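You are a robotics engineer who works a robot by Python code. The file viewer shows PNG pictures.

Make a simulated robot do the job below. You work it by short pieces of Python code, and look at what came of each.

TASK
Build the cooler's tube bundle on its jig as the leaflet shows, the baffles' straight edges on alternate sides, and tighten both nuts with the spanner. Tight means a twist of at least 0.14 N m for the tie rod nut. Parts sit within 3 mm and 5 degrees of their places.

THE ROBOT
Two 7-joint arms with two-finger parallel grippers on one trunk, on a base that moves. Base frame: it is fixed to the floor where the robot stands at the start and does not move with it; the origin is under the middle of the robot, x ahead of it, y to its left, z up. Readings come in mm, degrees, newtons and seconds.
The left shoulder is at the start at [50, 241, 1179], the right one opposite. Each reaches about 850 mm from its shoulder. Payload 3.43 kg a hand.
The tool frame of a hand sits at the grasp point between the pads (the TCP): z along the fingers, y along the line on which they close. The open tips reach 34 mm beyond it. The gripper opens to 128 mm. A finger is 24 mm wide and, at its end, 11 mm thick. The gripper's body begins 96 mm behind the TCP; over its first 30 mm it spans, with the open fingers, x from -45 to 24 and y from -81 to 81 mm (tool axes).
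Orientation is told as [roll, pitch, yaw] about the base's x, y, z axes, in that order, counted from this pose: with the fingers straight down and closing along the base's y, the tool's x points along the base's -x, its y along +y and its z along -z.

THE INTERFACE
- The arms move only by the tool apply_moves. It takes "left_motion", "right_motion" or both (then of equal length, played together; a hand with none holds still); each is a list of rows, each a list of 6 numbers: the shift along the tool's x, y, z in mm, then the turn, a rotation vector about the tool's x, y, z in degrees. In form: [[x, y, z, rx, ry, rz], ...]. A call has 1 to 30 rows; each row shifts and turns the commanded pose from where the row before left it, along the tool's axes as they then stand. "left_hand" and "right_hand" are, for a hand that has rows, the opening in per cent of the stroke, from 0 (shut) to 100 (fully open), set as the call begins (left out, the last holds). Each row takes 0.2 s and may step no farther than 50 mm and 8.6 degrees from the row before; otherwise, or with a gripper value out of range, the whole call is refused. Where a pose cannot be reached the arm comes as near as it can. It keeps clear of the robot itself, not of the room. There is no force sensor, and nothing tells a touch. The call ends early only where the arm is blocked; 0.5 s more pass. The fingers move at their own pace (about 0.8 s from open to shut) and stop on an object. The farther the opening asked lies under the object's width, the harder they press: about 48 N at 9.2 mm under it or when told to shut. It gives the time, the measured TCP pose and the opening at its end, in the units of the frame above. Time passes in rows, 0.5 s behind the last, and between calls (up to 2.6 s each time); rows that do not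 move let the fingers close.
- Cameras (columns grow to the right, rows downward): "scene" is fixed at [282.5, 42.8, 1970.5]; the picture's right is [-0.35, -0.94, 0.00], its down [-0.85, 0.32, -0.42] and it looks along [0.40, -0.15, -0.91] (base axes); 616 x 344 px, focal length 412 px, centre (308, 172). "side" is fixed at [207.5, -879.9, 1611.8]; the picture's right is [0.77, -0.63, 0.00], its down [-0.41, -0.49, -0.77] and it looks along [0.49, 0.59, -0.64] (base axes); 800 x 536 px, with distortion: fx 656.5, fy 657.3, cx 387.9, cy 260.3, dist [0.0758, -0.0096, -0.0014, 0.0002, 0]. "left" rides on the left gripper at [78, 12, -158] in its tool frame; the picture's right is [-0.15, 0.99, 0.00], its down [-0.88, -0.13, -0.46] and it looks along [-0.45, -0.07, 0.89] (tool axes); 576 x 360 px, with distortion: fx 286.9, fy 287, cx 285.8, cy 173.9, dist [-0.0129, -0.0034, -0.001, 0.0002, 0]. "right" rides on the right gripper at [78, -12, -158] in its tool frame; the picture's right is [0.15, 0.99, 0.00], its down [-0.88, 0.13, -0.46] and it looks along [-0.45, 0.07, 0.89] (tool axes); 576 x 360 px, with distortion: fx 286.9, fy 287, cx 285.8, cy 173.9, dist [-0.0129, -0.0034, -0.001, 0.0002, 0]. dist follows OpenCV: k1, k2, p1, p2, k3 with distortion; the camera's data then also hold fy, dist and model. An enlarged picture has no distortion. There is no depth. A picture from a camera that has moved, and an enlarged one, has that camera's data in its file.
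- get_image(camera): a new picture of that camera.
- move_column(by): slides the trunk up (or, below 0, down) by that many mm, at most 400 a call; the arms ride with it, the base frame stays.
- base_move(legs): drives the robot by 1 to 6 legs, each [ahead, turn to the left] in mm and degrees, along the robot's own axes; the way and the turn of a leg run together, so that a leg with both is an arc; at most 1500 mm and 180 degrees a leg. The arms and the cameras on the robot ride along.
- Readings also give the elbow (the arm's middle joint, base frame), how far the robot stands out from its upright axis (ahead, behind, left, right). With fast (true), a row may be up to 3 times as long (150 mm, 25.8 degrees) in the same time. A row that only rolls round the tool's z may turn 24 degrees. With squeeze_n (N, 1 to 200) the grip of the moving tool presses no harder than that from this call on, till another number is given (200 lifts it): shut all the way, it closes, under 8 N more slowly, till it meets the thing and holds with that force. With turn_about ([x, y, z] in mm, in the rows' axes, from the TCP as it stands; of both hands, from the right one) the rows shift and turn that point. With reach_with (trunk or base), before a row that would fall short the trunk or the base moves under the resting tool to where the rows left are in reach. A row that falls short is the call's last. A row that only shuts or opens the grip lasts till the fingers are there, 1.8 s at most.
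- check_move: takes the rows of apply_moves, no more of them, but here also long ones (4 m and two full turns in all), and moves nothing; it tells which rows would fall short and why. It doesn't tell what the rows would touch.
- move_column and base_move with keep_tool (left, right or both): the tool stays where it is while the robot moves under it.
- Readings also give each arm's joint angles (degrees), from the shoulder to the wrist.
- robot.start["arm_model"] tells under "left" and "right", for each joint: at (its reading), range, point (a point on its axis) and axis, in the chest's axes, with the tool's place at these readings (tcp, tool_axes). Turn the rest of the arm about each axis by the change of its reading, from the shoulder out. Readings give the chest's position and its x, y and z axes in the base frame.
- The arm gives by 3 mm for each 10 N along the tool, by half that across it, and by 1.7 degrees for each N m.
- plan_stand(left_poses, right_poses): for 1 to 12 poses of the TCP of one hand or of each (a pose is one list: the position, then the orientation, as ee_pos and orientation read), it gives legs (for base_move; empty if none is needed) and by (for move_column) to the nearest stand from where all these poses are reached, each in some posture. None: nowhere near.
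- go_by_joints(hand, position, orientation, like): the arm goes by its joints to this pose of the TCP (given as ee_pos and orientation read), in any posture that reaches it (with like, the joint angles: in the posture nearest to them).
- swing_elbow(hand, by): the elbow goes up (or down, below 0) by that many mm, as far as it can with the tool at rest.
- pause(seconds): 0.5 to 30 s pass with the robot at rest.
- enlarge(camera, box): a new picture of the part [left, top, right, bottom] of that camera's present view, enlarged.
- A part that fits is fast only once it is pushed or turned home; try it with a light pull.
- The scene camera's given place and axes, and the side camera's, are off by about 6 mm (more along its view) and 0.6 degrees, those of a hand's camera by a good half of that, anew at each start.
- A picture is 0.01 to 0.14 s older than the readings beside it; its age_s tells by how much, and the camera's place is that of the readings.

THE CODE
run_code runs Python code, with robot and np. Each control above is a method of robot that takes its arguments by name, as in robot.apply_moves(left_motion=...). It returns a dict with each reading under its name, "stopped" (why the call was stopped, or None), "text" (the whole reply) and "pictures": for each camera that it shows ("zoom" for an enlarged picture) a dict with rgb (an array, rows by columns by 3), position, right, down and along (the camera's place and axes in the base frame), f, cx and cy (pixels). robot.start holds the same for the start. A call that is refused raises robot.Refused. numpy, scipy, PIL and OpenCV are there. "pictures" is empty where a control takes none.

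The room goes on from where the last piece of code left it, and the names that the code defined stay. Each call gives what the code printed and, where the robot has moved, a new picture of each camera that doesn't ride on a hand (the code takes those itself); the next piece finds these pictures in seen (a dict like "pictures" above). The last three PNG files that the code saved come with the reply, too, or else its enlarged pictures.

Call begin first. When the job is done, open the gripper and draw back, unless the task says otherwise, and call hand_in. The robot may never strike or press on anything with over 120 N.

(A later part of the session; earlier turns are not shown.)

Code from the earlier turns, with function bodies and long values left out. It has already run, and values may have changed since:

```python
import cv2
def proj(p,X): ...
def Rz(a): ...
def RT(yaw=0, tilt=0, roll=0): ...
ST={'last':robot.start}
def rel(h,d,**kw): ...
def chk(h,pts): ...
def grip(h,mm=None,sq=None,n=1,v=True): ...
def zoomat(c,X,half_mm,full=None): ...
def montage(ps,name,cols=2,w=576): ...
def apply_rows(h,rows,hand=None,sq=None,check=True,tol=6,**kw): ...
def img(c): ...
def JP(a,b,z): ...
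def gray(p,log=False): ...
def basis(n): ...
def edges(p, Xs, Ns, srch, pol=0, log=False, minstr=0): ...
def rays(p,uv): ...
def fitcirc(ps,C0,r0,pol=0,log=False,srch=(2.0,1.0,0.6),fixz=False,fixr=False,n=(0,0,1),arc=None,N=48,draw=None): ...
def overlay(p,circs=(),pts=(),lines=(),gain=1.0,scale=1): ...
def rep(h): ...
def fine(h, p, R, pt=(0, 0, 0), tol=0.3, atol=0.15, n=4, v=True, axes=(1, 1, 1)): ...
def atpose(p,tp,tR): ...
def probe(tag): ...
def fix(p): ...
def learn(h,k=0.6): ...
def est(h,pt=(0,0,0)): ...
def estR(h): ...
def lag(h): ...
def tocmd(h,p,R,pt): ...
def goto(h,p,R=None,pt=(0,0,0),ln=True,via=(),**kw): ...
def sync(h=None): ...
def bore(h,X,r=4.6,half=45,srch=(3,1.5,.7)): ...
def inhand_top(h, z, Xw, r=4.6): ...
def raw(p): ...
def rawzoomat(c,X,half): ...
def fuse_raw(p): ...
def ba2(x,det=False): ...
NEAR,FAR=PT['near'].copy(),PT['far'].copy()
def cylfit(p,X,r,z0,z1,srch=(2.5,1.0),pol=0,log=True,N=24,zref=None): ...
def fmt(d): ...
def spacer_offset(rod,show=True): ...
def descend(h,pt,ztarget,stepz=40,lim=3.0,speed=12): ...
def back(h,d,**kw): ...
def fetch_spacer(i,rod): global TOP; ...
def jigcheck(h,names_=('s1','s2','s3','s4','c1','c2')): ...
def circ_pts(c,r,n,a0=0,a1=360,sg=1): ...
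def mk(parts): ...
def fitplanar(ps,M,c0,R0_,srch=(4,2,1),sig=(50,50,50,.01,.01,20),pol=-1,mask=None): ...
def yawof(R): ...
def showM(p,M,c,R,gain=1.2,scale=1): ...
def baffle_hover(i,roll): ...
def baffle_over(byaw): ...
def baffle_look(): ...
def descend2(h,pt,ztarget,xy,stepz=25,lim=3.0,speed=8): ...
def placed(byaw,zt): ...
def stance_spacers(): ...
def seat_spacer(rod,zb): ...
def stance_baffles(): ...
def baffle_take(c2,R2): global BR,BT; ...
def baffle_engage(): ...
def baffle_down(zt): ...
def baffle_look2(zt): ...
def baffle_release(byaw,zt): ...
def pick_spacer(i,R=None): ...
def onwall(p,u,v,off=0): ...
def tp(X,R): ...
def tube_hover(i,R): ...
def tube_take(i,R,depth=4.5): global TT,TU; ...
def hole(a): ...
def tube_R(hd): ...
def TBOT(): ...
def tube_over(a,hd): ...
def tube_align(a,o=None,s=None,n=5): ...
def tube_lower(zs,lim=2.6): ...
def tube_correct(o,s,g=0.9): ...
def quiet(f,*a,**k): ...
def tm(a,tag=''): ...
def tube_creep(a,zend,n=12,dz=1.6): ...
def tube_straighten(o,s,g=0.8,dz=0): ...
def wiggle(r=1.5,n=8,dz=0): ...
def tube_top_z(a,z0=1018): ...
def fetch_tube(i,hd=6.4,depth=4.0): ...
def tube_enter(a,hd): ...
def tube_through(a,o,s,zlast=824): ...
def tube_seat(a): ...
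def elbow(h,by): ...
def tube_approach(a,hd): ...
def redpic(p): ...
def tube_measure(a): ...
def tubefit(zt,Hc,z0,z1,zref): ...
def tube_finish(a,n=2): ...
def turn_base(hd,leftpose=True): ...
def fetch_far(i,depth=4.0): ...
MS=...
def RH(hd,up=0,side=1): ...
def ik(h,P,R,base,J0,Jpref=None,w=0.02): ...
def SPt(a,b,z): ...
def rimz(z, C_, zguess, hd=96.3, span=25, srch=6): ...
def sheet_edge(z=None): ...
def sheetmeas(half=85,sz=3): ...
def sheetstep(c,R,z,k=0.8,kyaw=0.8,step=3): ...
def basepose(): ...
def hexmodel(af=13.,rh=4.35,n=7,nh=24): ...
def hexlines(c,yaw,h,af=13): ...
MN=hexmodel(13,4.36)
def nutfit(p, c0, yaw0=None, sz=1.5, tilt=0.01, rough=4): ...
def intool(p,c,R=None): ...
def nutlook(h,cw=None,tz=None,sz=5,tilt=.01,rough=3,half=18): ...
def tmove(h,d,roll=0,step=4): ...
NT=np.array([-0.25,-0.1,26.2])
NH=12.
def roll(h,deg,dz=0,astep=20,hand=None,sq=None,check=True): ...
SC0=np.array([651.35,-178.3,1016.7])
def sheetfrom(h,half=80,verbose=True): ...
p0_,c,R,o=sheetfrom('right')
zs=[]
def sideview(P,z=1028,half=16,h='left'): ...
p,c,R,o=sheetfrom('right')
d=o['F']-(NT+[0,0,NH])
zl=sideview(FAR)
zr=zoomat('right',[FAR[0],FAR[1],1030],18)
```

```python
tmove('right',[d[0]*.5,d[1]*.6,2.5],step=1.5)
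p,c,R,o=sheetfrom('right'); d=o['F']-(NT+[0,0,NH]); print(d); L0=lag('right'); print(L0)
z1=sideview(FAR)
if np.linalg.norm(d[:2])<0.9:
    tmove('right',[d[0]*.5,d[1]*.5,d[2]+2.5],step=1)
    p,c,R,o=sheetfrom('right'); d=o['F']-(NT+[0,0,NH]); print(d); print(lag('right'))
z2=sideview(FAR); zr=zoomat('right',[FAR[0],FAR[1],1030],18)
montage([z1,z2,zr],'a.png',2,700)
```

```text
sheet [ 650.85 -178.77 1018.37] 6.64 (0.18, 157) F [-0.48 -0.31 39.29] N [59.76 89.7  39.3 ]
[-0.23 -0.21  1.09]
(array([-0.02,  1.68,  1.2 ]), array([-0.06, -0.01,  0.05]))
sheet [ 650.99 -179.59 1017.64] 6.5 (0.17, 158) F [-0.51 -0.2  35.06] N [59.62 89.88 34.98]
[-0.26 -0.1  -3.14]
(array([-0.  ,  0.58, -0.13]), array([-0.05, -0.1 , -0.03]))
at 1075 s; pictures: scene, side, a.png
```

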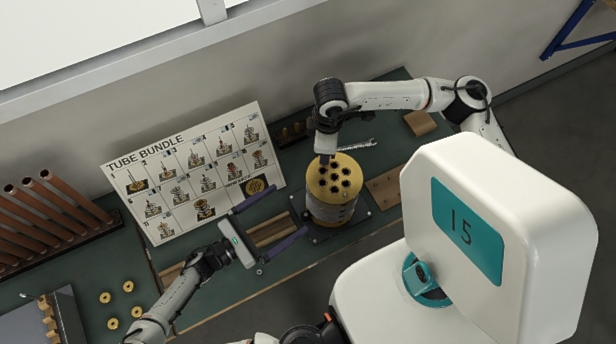

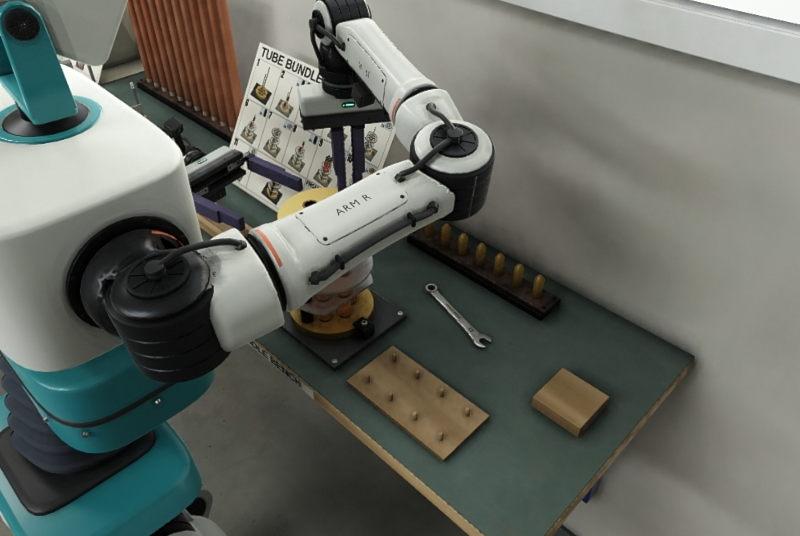

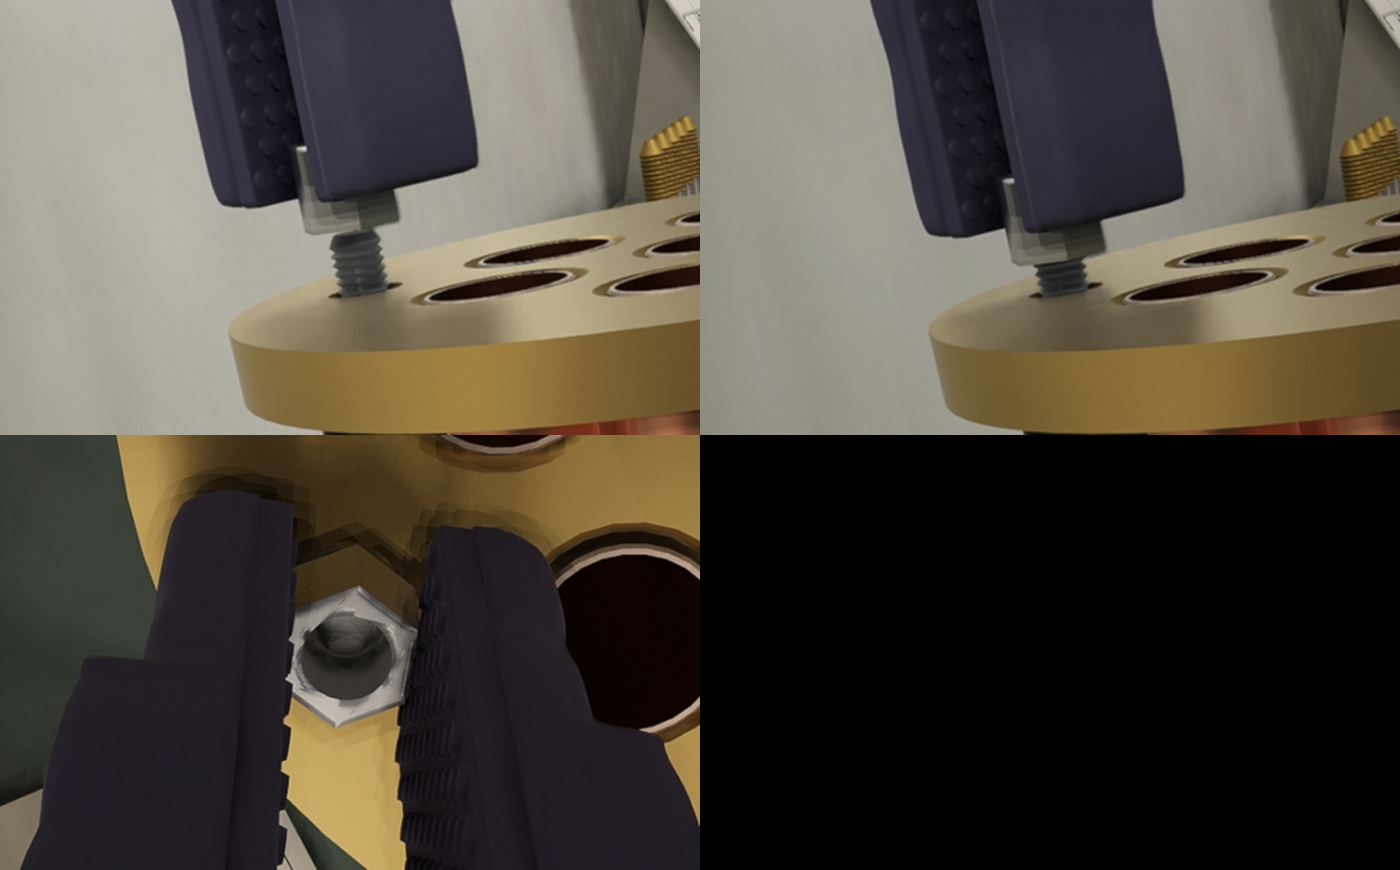

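```python
def rect(p,P,z0=1004,z1=1044,hw=22,k=14,gain=1.3,grid=True):
    v=np.array([P[0],P[1],0.])-np.r_[p['position'][:2],0]; v/=np.linalg.norm(v); u=np.array([v[1],-v[0],0])
    a=np.arange(-hw,hw,1/k); z=np.arange(z1,z0,-1/k); A,Z=np.meshgrid(a,z)
    X=np.array([P[0],P[1],0.])+A.reshape(-1,1)*u+Z.reshape(-1,1)*[0,0,1.]
    q=proj(p,X).reshape(*A.shape,2).astype(np.float32)
    im=cv2.remap(np.ascontiguousarray(p['rgb']),q[...,0],q[...,1],cv2.INTER_CUBIC)
    im=np.ascontiguousarray(np.clip(255*(im/255.)**(1/gain),0,255).astype(np.uint8))
    if grid:
        for zz in range(int(z0)+1,int(z1)):
            y=int(round((z1-zz)*k)); L=30 if zz%5==0 else 12
            cv2.line(im,(0,y),(L,y),(255,255,0),1); cv2.line(im,(im.shape[1]-L,y),(im.shape[1],y),(255,255,0),1)
            if zz%5==0: cv2.putText(im,str(zz),(32,y+4),0,.45,(255,255,0),1)
            for s in (-10,10): cv2.line(im,(int((hw+s)*k)-3,y),(int((hw+s)*k)+3,y),(255,0,0) if zz%5==0 else (0,255,255),1)
    return im
tmove('right',[0,0,1.5],step=.75)
p,c,R,o=sheetfrom('right'); print(lag('right'))
z3=sideview(FAR)
montage([rect(z,FAR) for z in (z1,z2,z3)],'a.png',3,616)
```

```text
sheet [ 650.95 -179.73 1017.83] 6.54 (0.18, 157) F [-0.42 -0.2  34.87] N [59.8  89.81 34.89]
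(array([0.01, 0.59, 1.37]), array([-0.11, -0.06, -0.05]))
at 1076 s; pictures: scene, side, a.png
```

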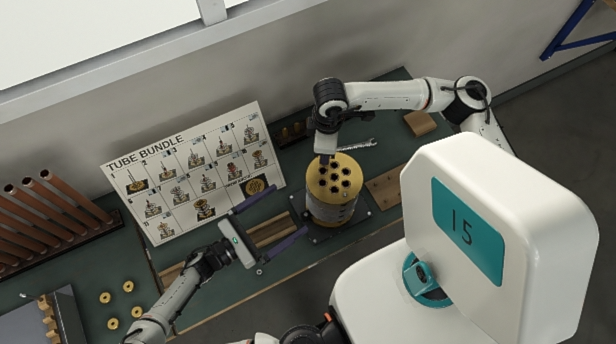

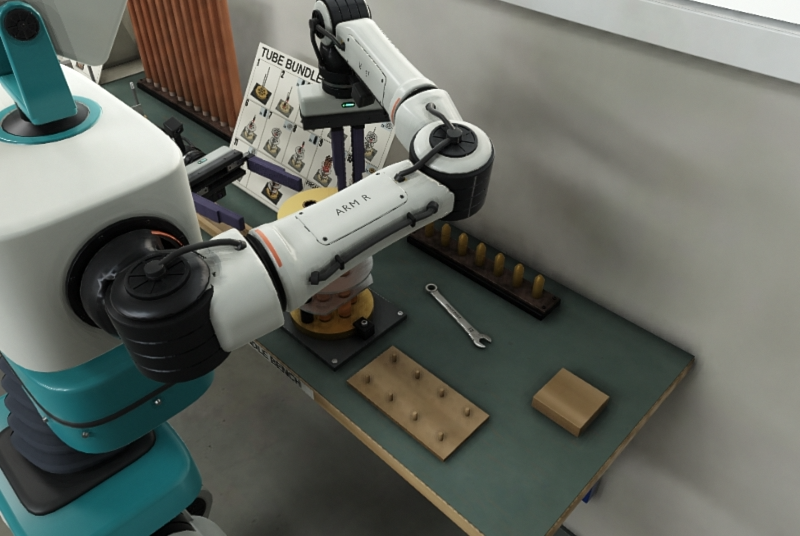

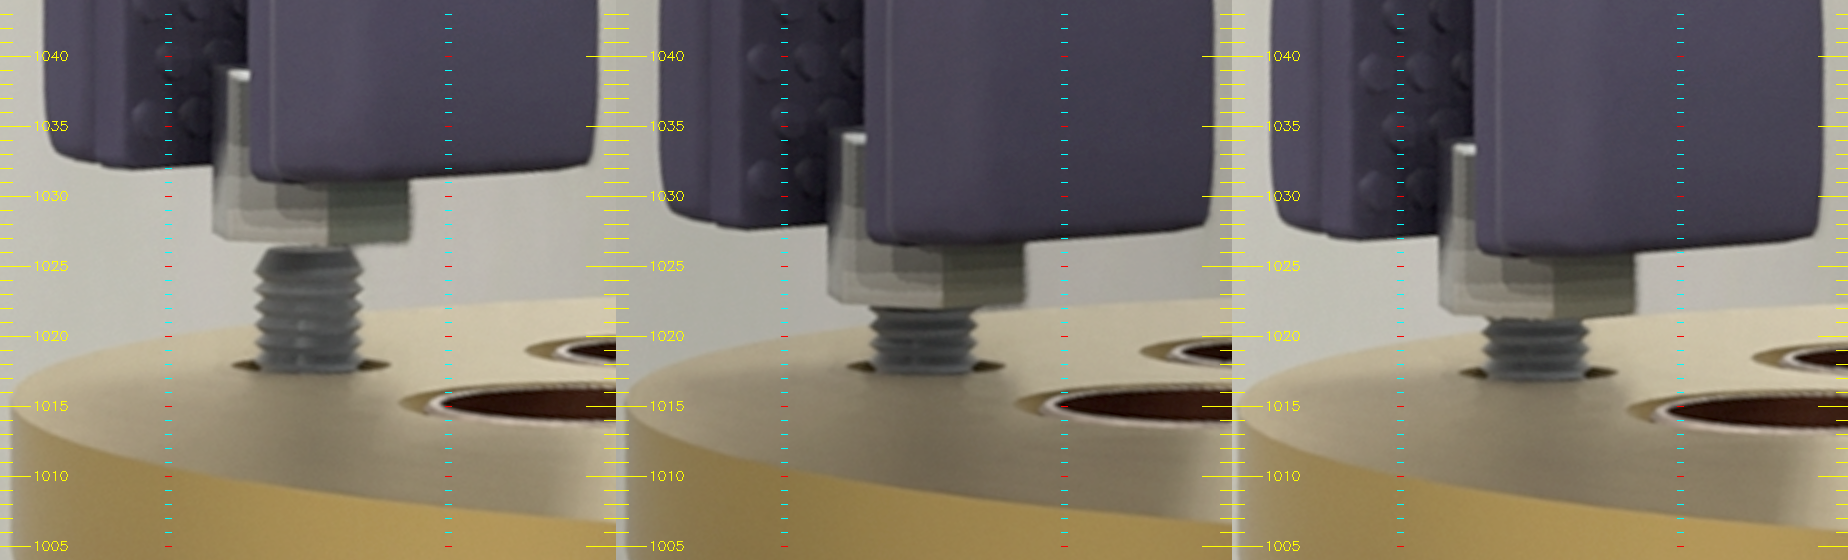

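```python
zs=[]
for dg in (120,120,60):
    roll('right',dg,dz=1.4*dg/360,astep=12)
    print(ST['right_joint angles'],ST['right_opening'],lag('right'))
    zs.append(sideview(FAR))
zr=zoomat('right',[FAR[0],FAR[1],1030],18)
montage([rect(z,FAR) for z in zs]+[zr],'a.png',2,616)
```

```text
[98.4, 11.5, -84.2, 85.4, -82.4, 98.0, -43.6] 12.4 (array([-0.57,  1.57,  0.81]), array([0.  , 0.  , 0.19]))
[103.0, 12.0, -90.2, 85.8, -77.9, 93.3, 75.8] 12.4 (array([0.41, 2.75, 0.7 ]), array([ 0.08, -0.44,  0.14]))
[105.6, 12.4, -93.6, 86.2, -74.9, 90.3, 135.1] 12.4 (array([0.51, 0.62, 1.81]), array([ 0.54, -0.14,  0.09]))
at 1082 s; pictures: scene, side, a.png
```

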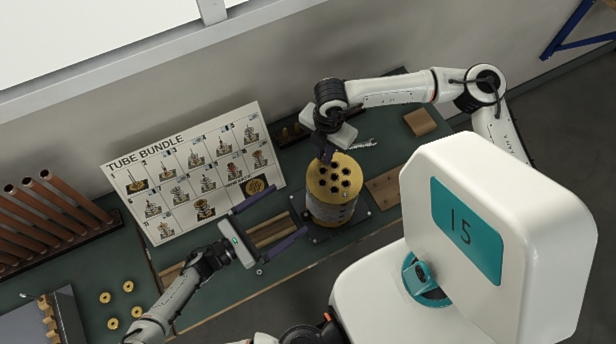

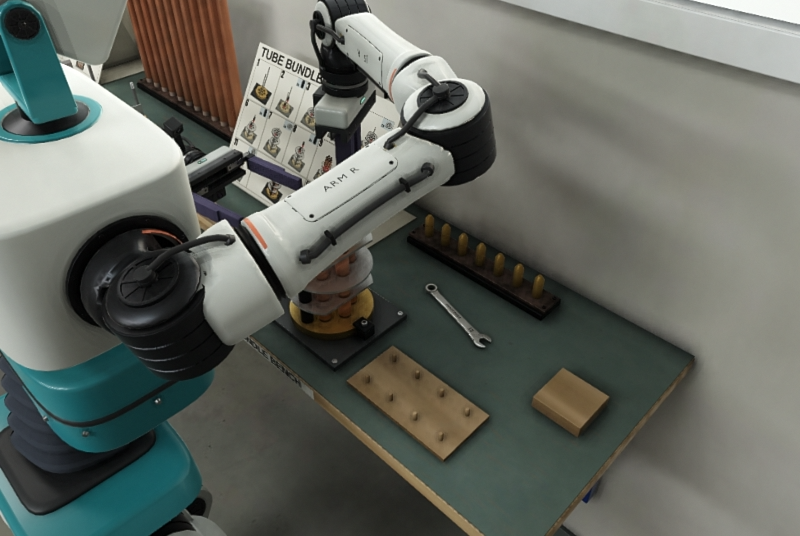

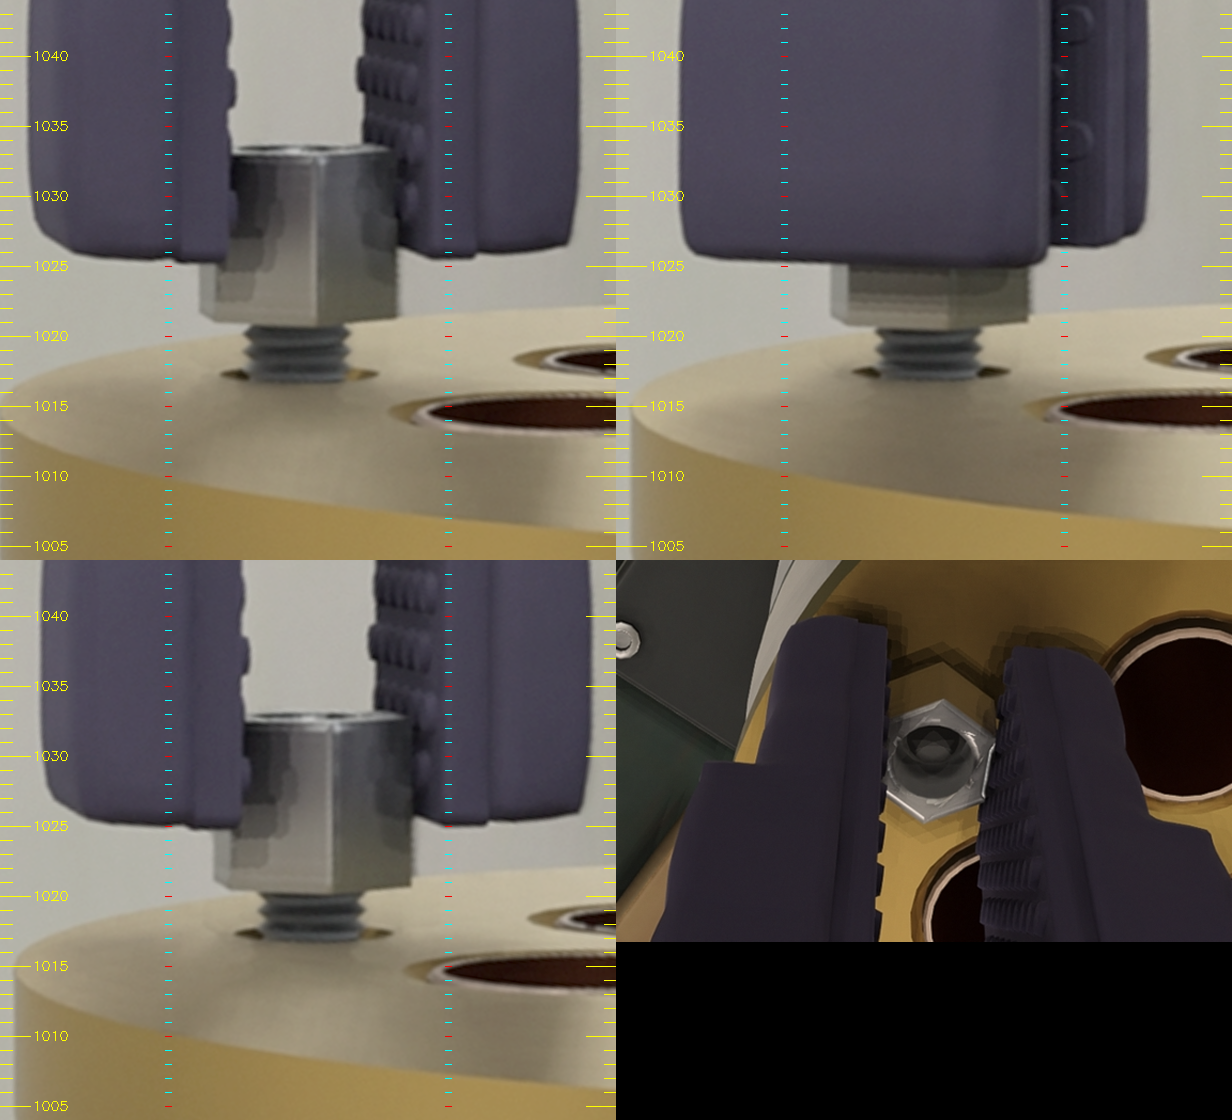

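```python
TURN={'F':300}
grip('right',26,n=1)
z4=sideview(FAR)
roll('right',-300,dz=-0.5,astep=20)
print(ST['right_joint angles'],lag('right'))
p,c,R,t,a=nutlook('right',[FAR[0],FAR[1],1032.3],sz=1)
z5=sideview(FAR)
montage([rect(z4,FAR),rect(z5,FAR),showM(p,MN,c,R)],'a.png',2,616)
```

```text
right opening 26.6
[95.0, 11.4, -79.9, 85.8, -86.0, 101.3, -163.5] (array([-0.24,  0.86,  1.23]), array([ 0.17, -0.15,  0.58]))
nut [ 703.99 -171.98 1032.2 ] yaw 31.2 (0.21, 55) tool [-1.19  0.77 28.45] 2.2
at 1086 s; pictures: scene, side, a.png
```

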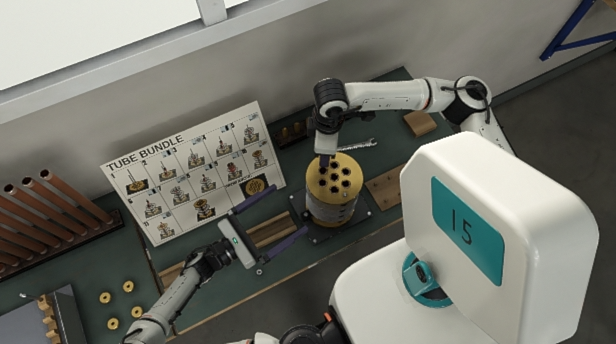

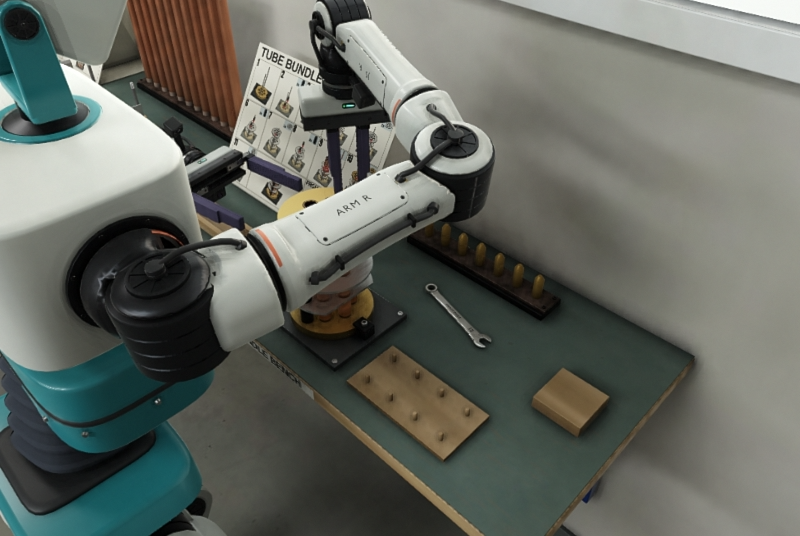

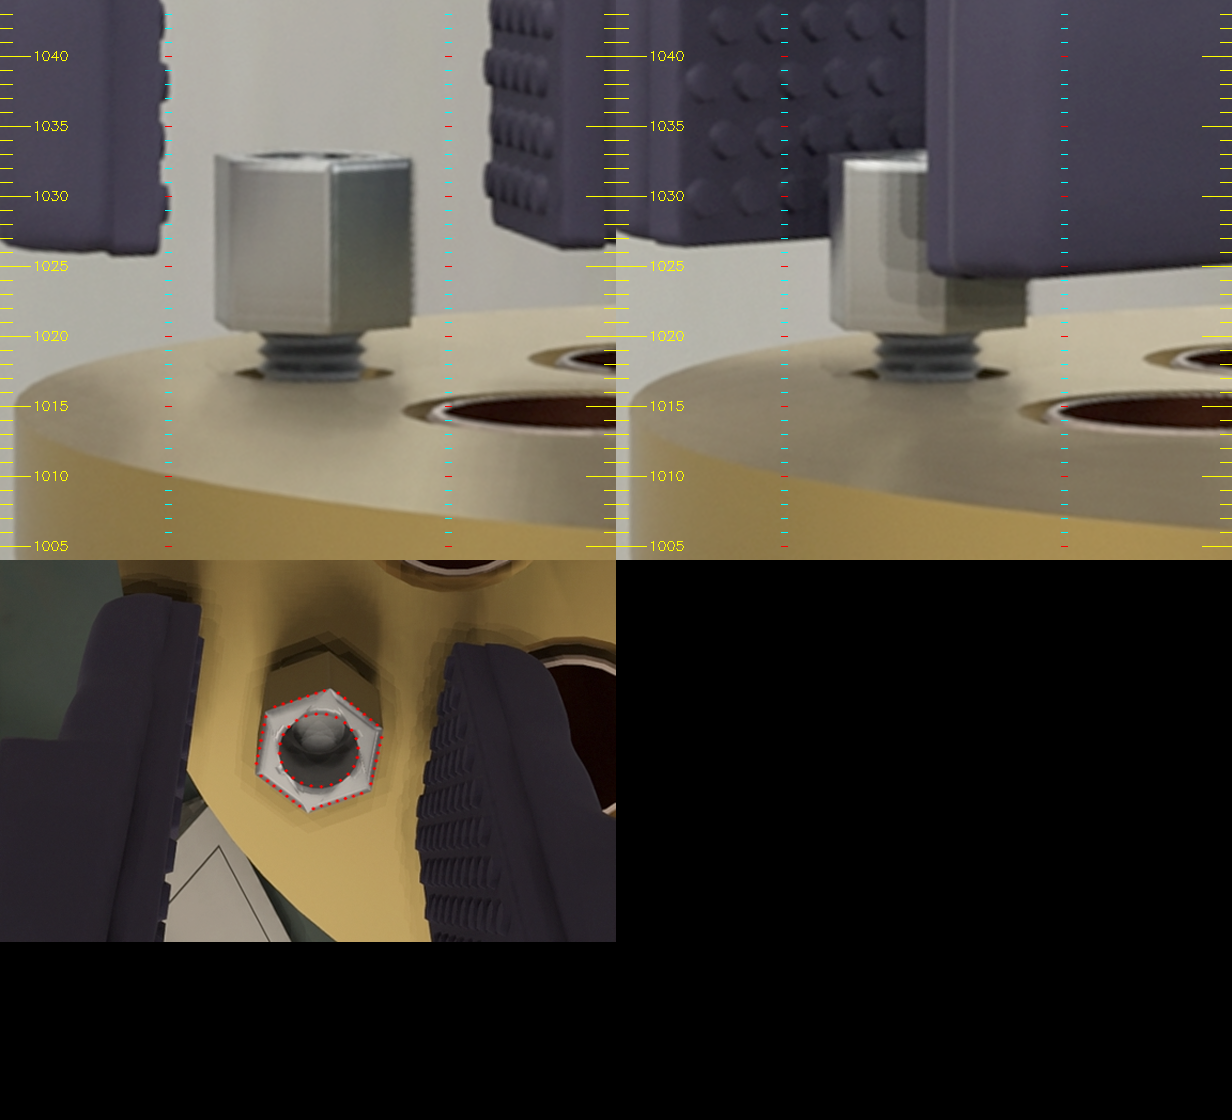

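```python
def stroke(h,P,key,ztop,deg=300,sq=10,backroll=True,cam='left'):
    for i in range(2):
        p,c,R,t,a=nutlook(h,[P[0],P[1],ztop],sz=.7,rough=2.4)
        if np.linalg.norm(t[:2]-NT[:2])<0.7 and abs(t[2]-26.5)<1.3: break
        tmove(h,[(t[0]-NT[0])*.7,(t[1]-NT[1])*.7,(t[2]-26.5)*.7],step=2)
    grip(h,0,sq=sq,n=1)
    roll(h,deg,dz=1.3*deg/360,astep=15); TURN[key]+=deg
    print('  turned',TURN[key],ST[h+'_opening'],ST[h+'_joint angles'],lag(h))
    grip(h,26,n=1,v=False)
    z=sideview(P,h=cam)
    if backroll: roll(h,-300,astep=20)
    return z
z6=stroke('right',FAR,'F',1032.2)
z7=stroke('right',FAR,'F',1031.1)
montage([rect(z4,FAR),rect(z6,FAR),rect(z7,FAR)],'a.png',3,616)
```

```text
nut [ 703.99 -171.93 1032.19] yaw 30.6 (0.19, 47) tool [-1.24  0.79 28.47] 2.8
nut [ 704.66 -171.7  1032.09] yaw 36.1 (0.29, 57) tool [ 0.08 -0.02 26.55] -2.9
right opening 12.8
  turned 600 12.7 [104.9, 11.8, -93.1, 85.9, -75.8, 91.1, 135.6] (array([0.35, 1.76, 0.95]), array([ 0.05, -0.41,  0.05]))
nut [ 704.21 -171.49 1030.98] yaw 31.7 (0.26, 58) tool [-1.83  0.24 25.82] 1.3
nut [ 704.83 -171.47 1030.97] yaw 33.6 (0.31, 55) tool [ 0.08 -0.03 26.58] -0.8
right opening 12.7
  turned 900 12.7 [104.9, 11.3, -93.4, 85.4, -75.7, 91.2, 135.7] (array([ 0.07, -0.03,  0.16]), array([-0.36, -0.26, -0.1 ]))
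at 1108 s; pictures: scene, side, a.png
```

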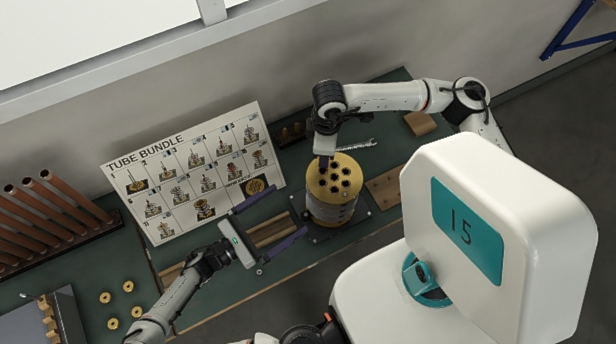

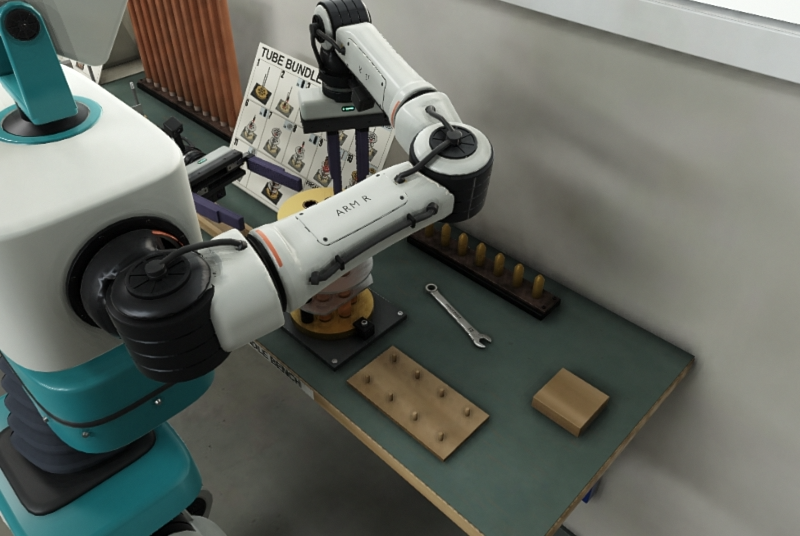

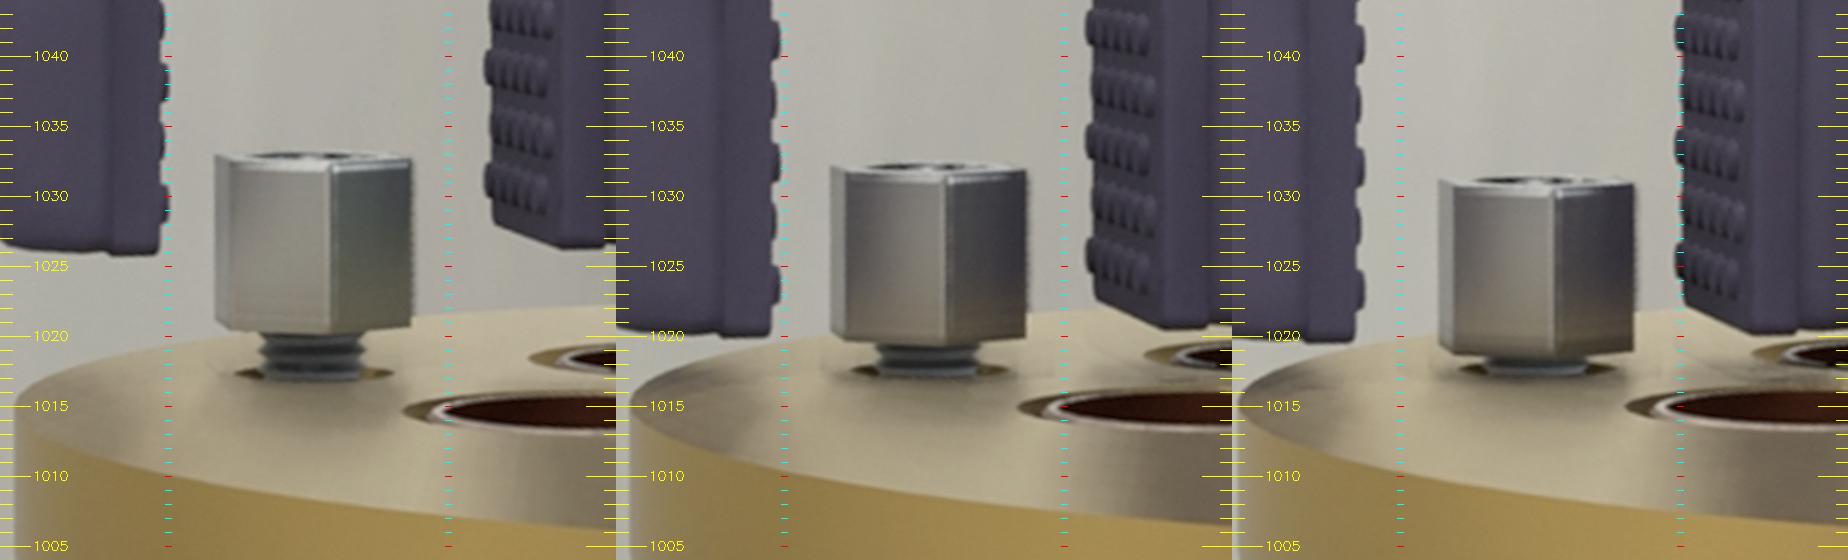

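```python
def stroke(h,P,key,ztop,deg=300,sq=10,backroll=True,cam='left',tz=28.5):
    for i in range(3):
        p,c,R,t,a=nutlook(h,[P[0],P[1],ztop],sz=.7,rough=2.4)
        if np.linalg.norm(t[:2]-NT[:2])<0.7 and abs(t[2]-tz)<1.0: break
        tmove(h,[(t[0]-NT[0])*.7,(t[1]-NT[1])*.7,(t[2]-tz)*.7],step=2)
    za=sideview(P,h=cam)
    grip(h,0,sq=sq,n=1)
    roll(h,deg,dz=1.0*deg/360,astep=15); TURN[key]+=deg
    print('  turned',TURN[key],ST[h+'_opening'],ST[h+'_joint angles'],lag(h))
    zb=sideview(P,h=cam)
    grip(h,26,n=1,v=False); print('  after opening',lag(h))
    z=sideview(P,h=cam)
    if backroll: roll(h,-300,astep=20)
    return za,zb,z
zz=stroke('right',FAR,'F',1030.1,deg=270,sq=8,backroll=False)
montage([rect(z,FAR) for z in zz],'a.png',3,616)
```

```text
nut [ 704.55 -171.64 1029.97] yaw 35.0 (0.3, 57) tool [ 0.72 -0.1  24.42] -1.9
nut [ 704.57 -171.34 1029.97] yaw 32.0 (0.28, 57) tool [-1.34 -0.54 28.75] 0.8
nut [ 704.87 -171.49 1029.96] yaw 34.7 (0.3, 60) tool [ 0.03  0.45 28.91] -1.9
right opening 12.6
  turned 1170 12.6 [104.0, 11.6, -91.2, 85.2, -76.4, 92.9, 105.3] (array([-0.65,  0.44, -0.96]), array([-0.05,  0.01,  0.25]))
  after opening (array([-0.21,  1.15, -1.28]), array([-0.06,  0.05,  0.22]))
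at 1117 s; pictures: scene, side, a.png
```

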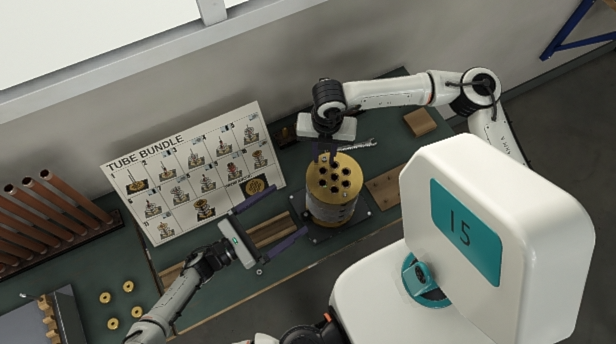

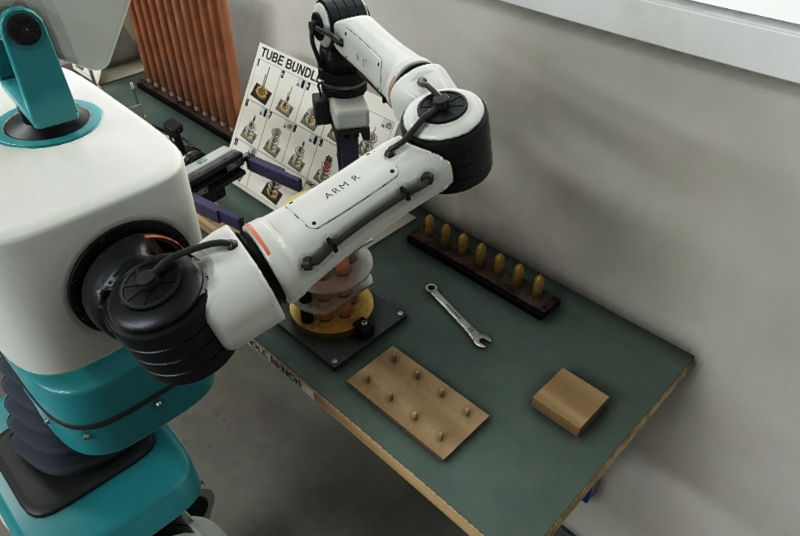

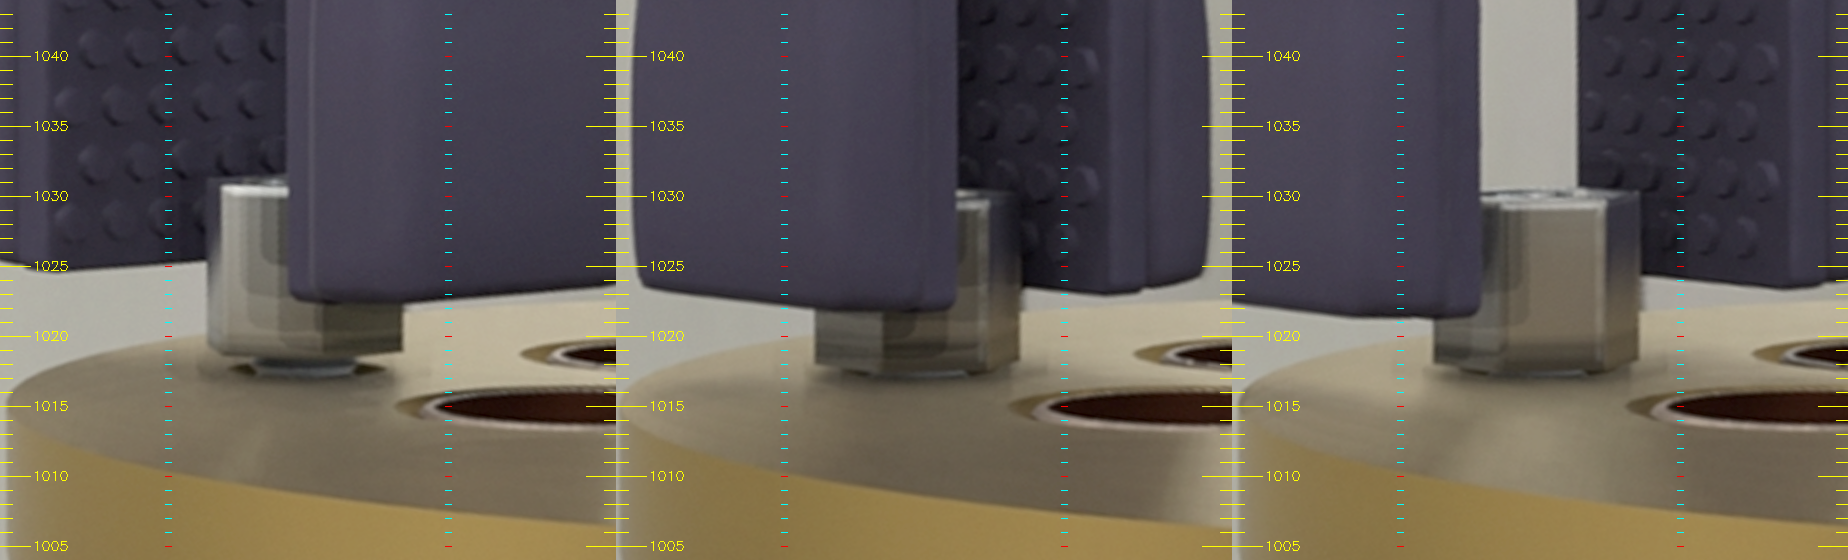

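```python
rel('right',[0,0,40],step=10,v=False)
p,c,R,t,a=nutlook('right',[FAR[0],FAR[1],1029.2],sz=1); PF=p
roll('right',-75)
goto('right',[660,-340,1110],RT(186,0,0))
rep('right')
for P,Rr in [([620,-335,975],RT(95,90,180)),([620,-335,1000],RT(100,84,180)),(JP(-70,-130,1035),RH(96.3,0,-1)),(JP(-70,-130,1040),RH(110,-5,-1))]:
    chk('right',[([640,-380,1080],RT(100,45,180) if Rr[2,0]>.5 else Rr),(P,Rr)])
for yaw in (90,150,186):
    chk('left',[([590,60,1050],RT(-75,70,180)),([545,82,1000],RT(yaw,0,0)),([538,82,838],None)])
```

```text
nut [ 704.71 -172.94 1029.23] yaw 3.4 (0.07, 66) tool [ 0.62  1.79 67.9 ] -0.4
right at [ 660.8 -338.1 1108.3] [   0.2    0.2 -173.7] err [ 1.09  0.24 -1.95] [-0.18 -0.07  0.02] open 26.9 J [107, 42, -84, 111, -72, 102, 70] elb [568, -617, 1276]
every row is in reach
every row is in reach
every row is in reach
every row is in reach
every row is in reach
every row is in reach
every row is in reach
at 1122 s; pictures: scene, side, 4276_zoom.png
```

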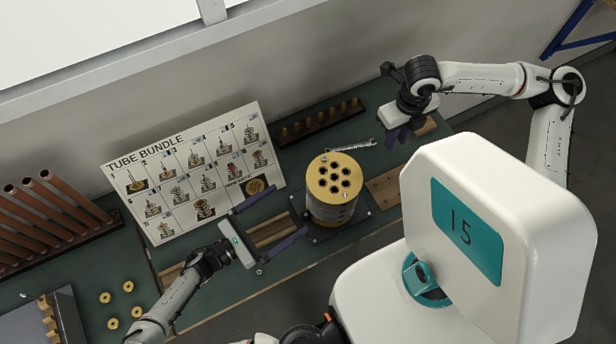

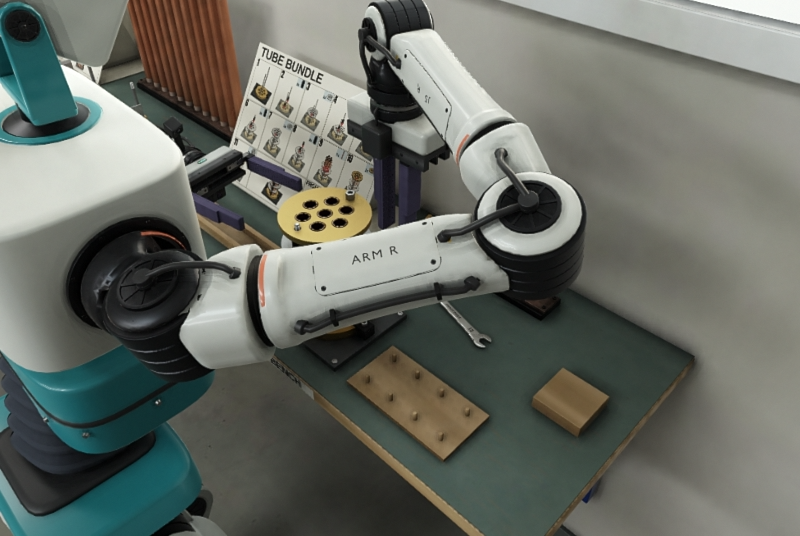

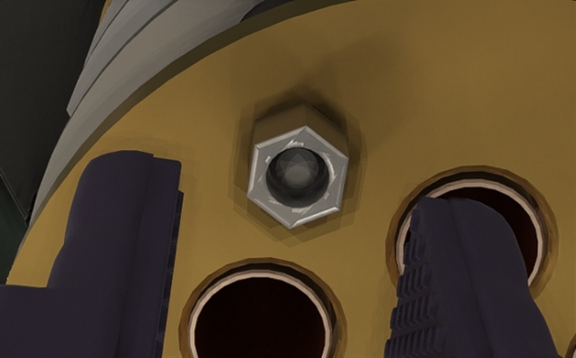

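```python
goto('left',[538,82,880],RT(105,0,0),via=[([590,60,1030],RT(-75,70,180)),([545,82,980],RT(105,0,0))],step=25)
grip('left',38,sq=45)
rep('left')
p,c,R,t,a=nutlook('left',[538,81.6,811.5],sz=5,rough=5)
montage([showM(p,MN,c,R,gain=2),img('left')],'a.png',2,700)
```

```text
left opening 38.4
left at [537.8  80.1 879.7] [  0.   -0.2 104.8] err [ 0.47 -1.36  0.59] [ 0.05  0.15 -0.14] open 38.4 J [92, 68, -112, 135, -105, 75, -11] elb [397, 331, 1198]
nut [539.06  82.56 811.03] yaw 36.8 (0.08, 66) tool [-1.84 -2.15 69.09] -21.9
at 1130 s; pictures: scene, side, a.png
```

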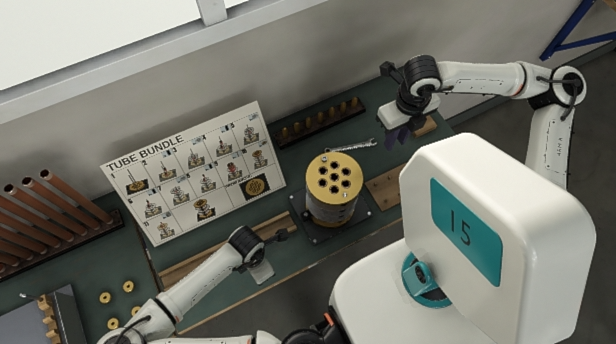

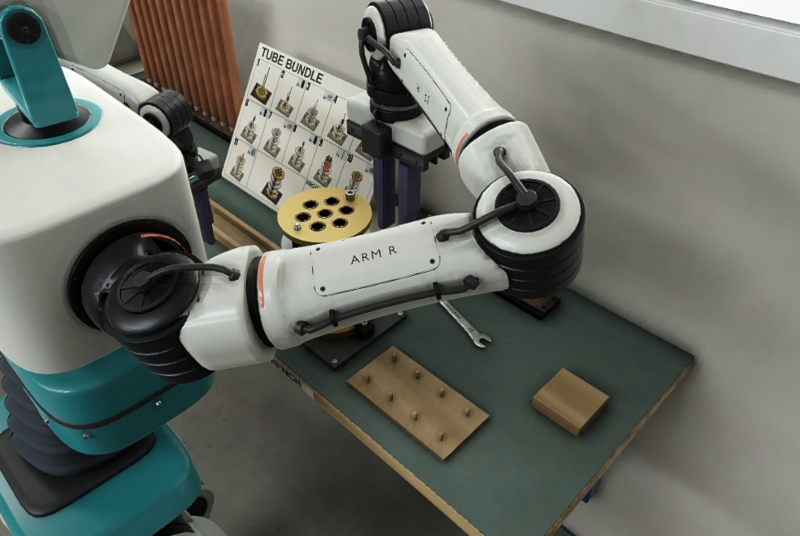

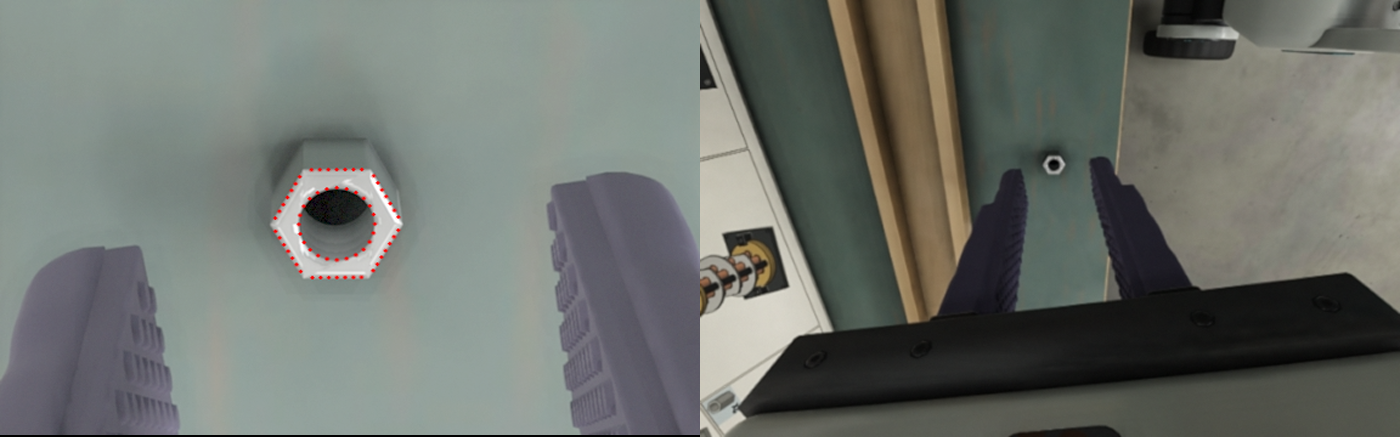

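```python
NB=c.copy()
tmove('left',[t[0],t[1],t[2]-40],a,step=8)
p,c,R,t,a=nutlook('left',NB)
tmove('left',[t[0]*.7,t[1]*.7,t[2]-31],a*.8,step=3)
p,c,R,t,a=nutlook('left',NB)
tmove('left',[t[0]*.6,t[1]*.6,t[2]-26.5],a*.7,step=2)
p,c,R,t,a=nutlook('left',NB)
montage([showM(p,MN,c,R,gain=2),img('left')],'a.png',2,700)
```

```text
nut [538.12  82.74 810.75] yaw 37.4 (0.11, 65) tool [ 0.13  0.7  41.01] -0.5
nut [536.85  83.11 809.42] yaw 36.0 (0.14, 65) tool [ 0.32  0.02 29.81] 1.3
nut [537.6   82.1  810.67] yaw 37.3 (0.11, 64) tool [ 0.1   1.26 27.05] -0.8
at 1134 s; pictures: scene, side, a.png
```

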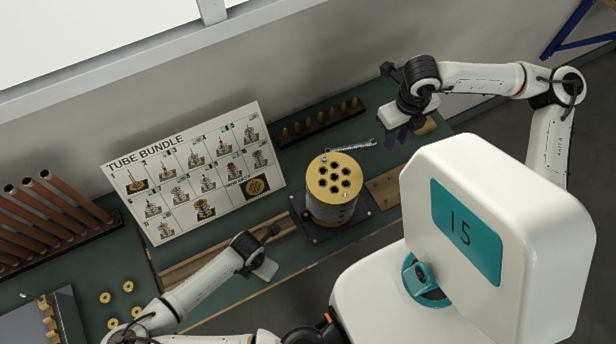

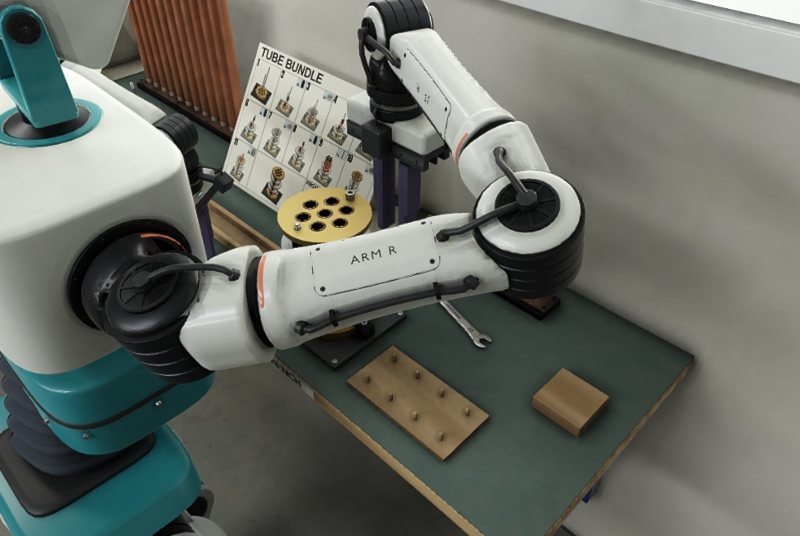

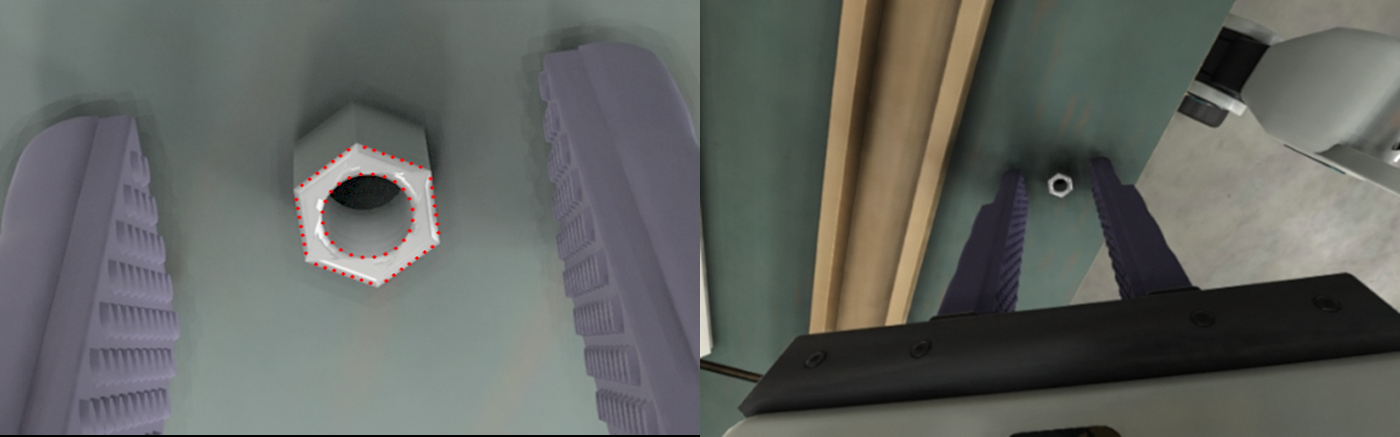

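```python
grip('left',18,n=1)
grip('left',0,sq=16,n=1)
rel('left',[0,0,25],step=5,v=False)
p,c,R,t,a=nutlook('left',tz=[0,0,27],sz=1)
im1=showM(p,MN,c,R,gain=2)
goto('right',JP(-85,-140,1040),RH(100,-3,-1),via=[([640,-400,1090],None)],step=25,hand=100)
rep('right')
montage([im1,img('right'),rect(sideview(NEAR,h='right'),NEAR),rect(sideview(FAR,h='right'),FAR)],'a.png',2,616)
```

```text
left opening 18.6
left opening 12.8
nut [538.23  83.53 834.2 ] yaw 37.2 (0.25, 36) tool [-0.08 -0.16 27.18] -0.7
right at [ 583.6 -325.4 1040.1] [ -87.1    0.  -169.6] err [ 1.58  0.4  -1.42] [0.04 0.01 0.33] open 127.8 J [55, 80, -82, 116, -8, 58, -23] elb [412, -736, 1166]
at 1143 s; pictures: scene, side, a.png
```

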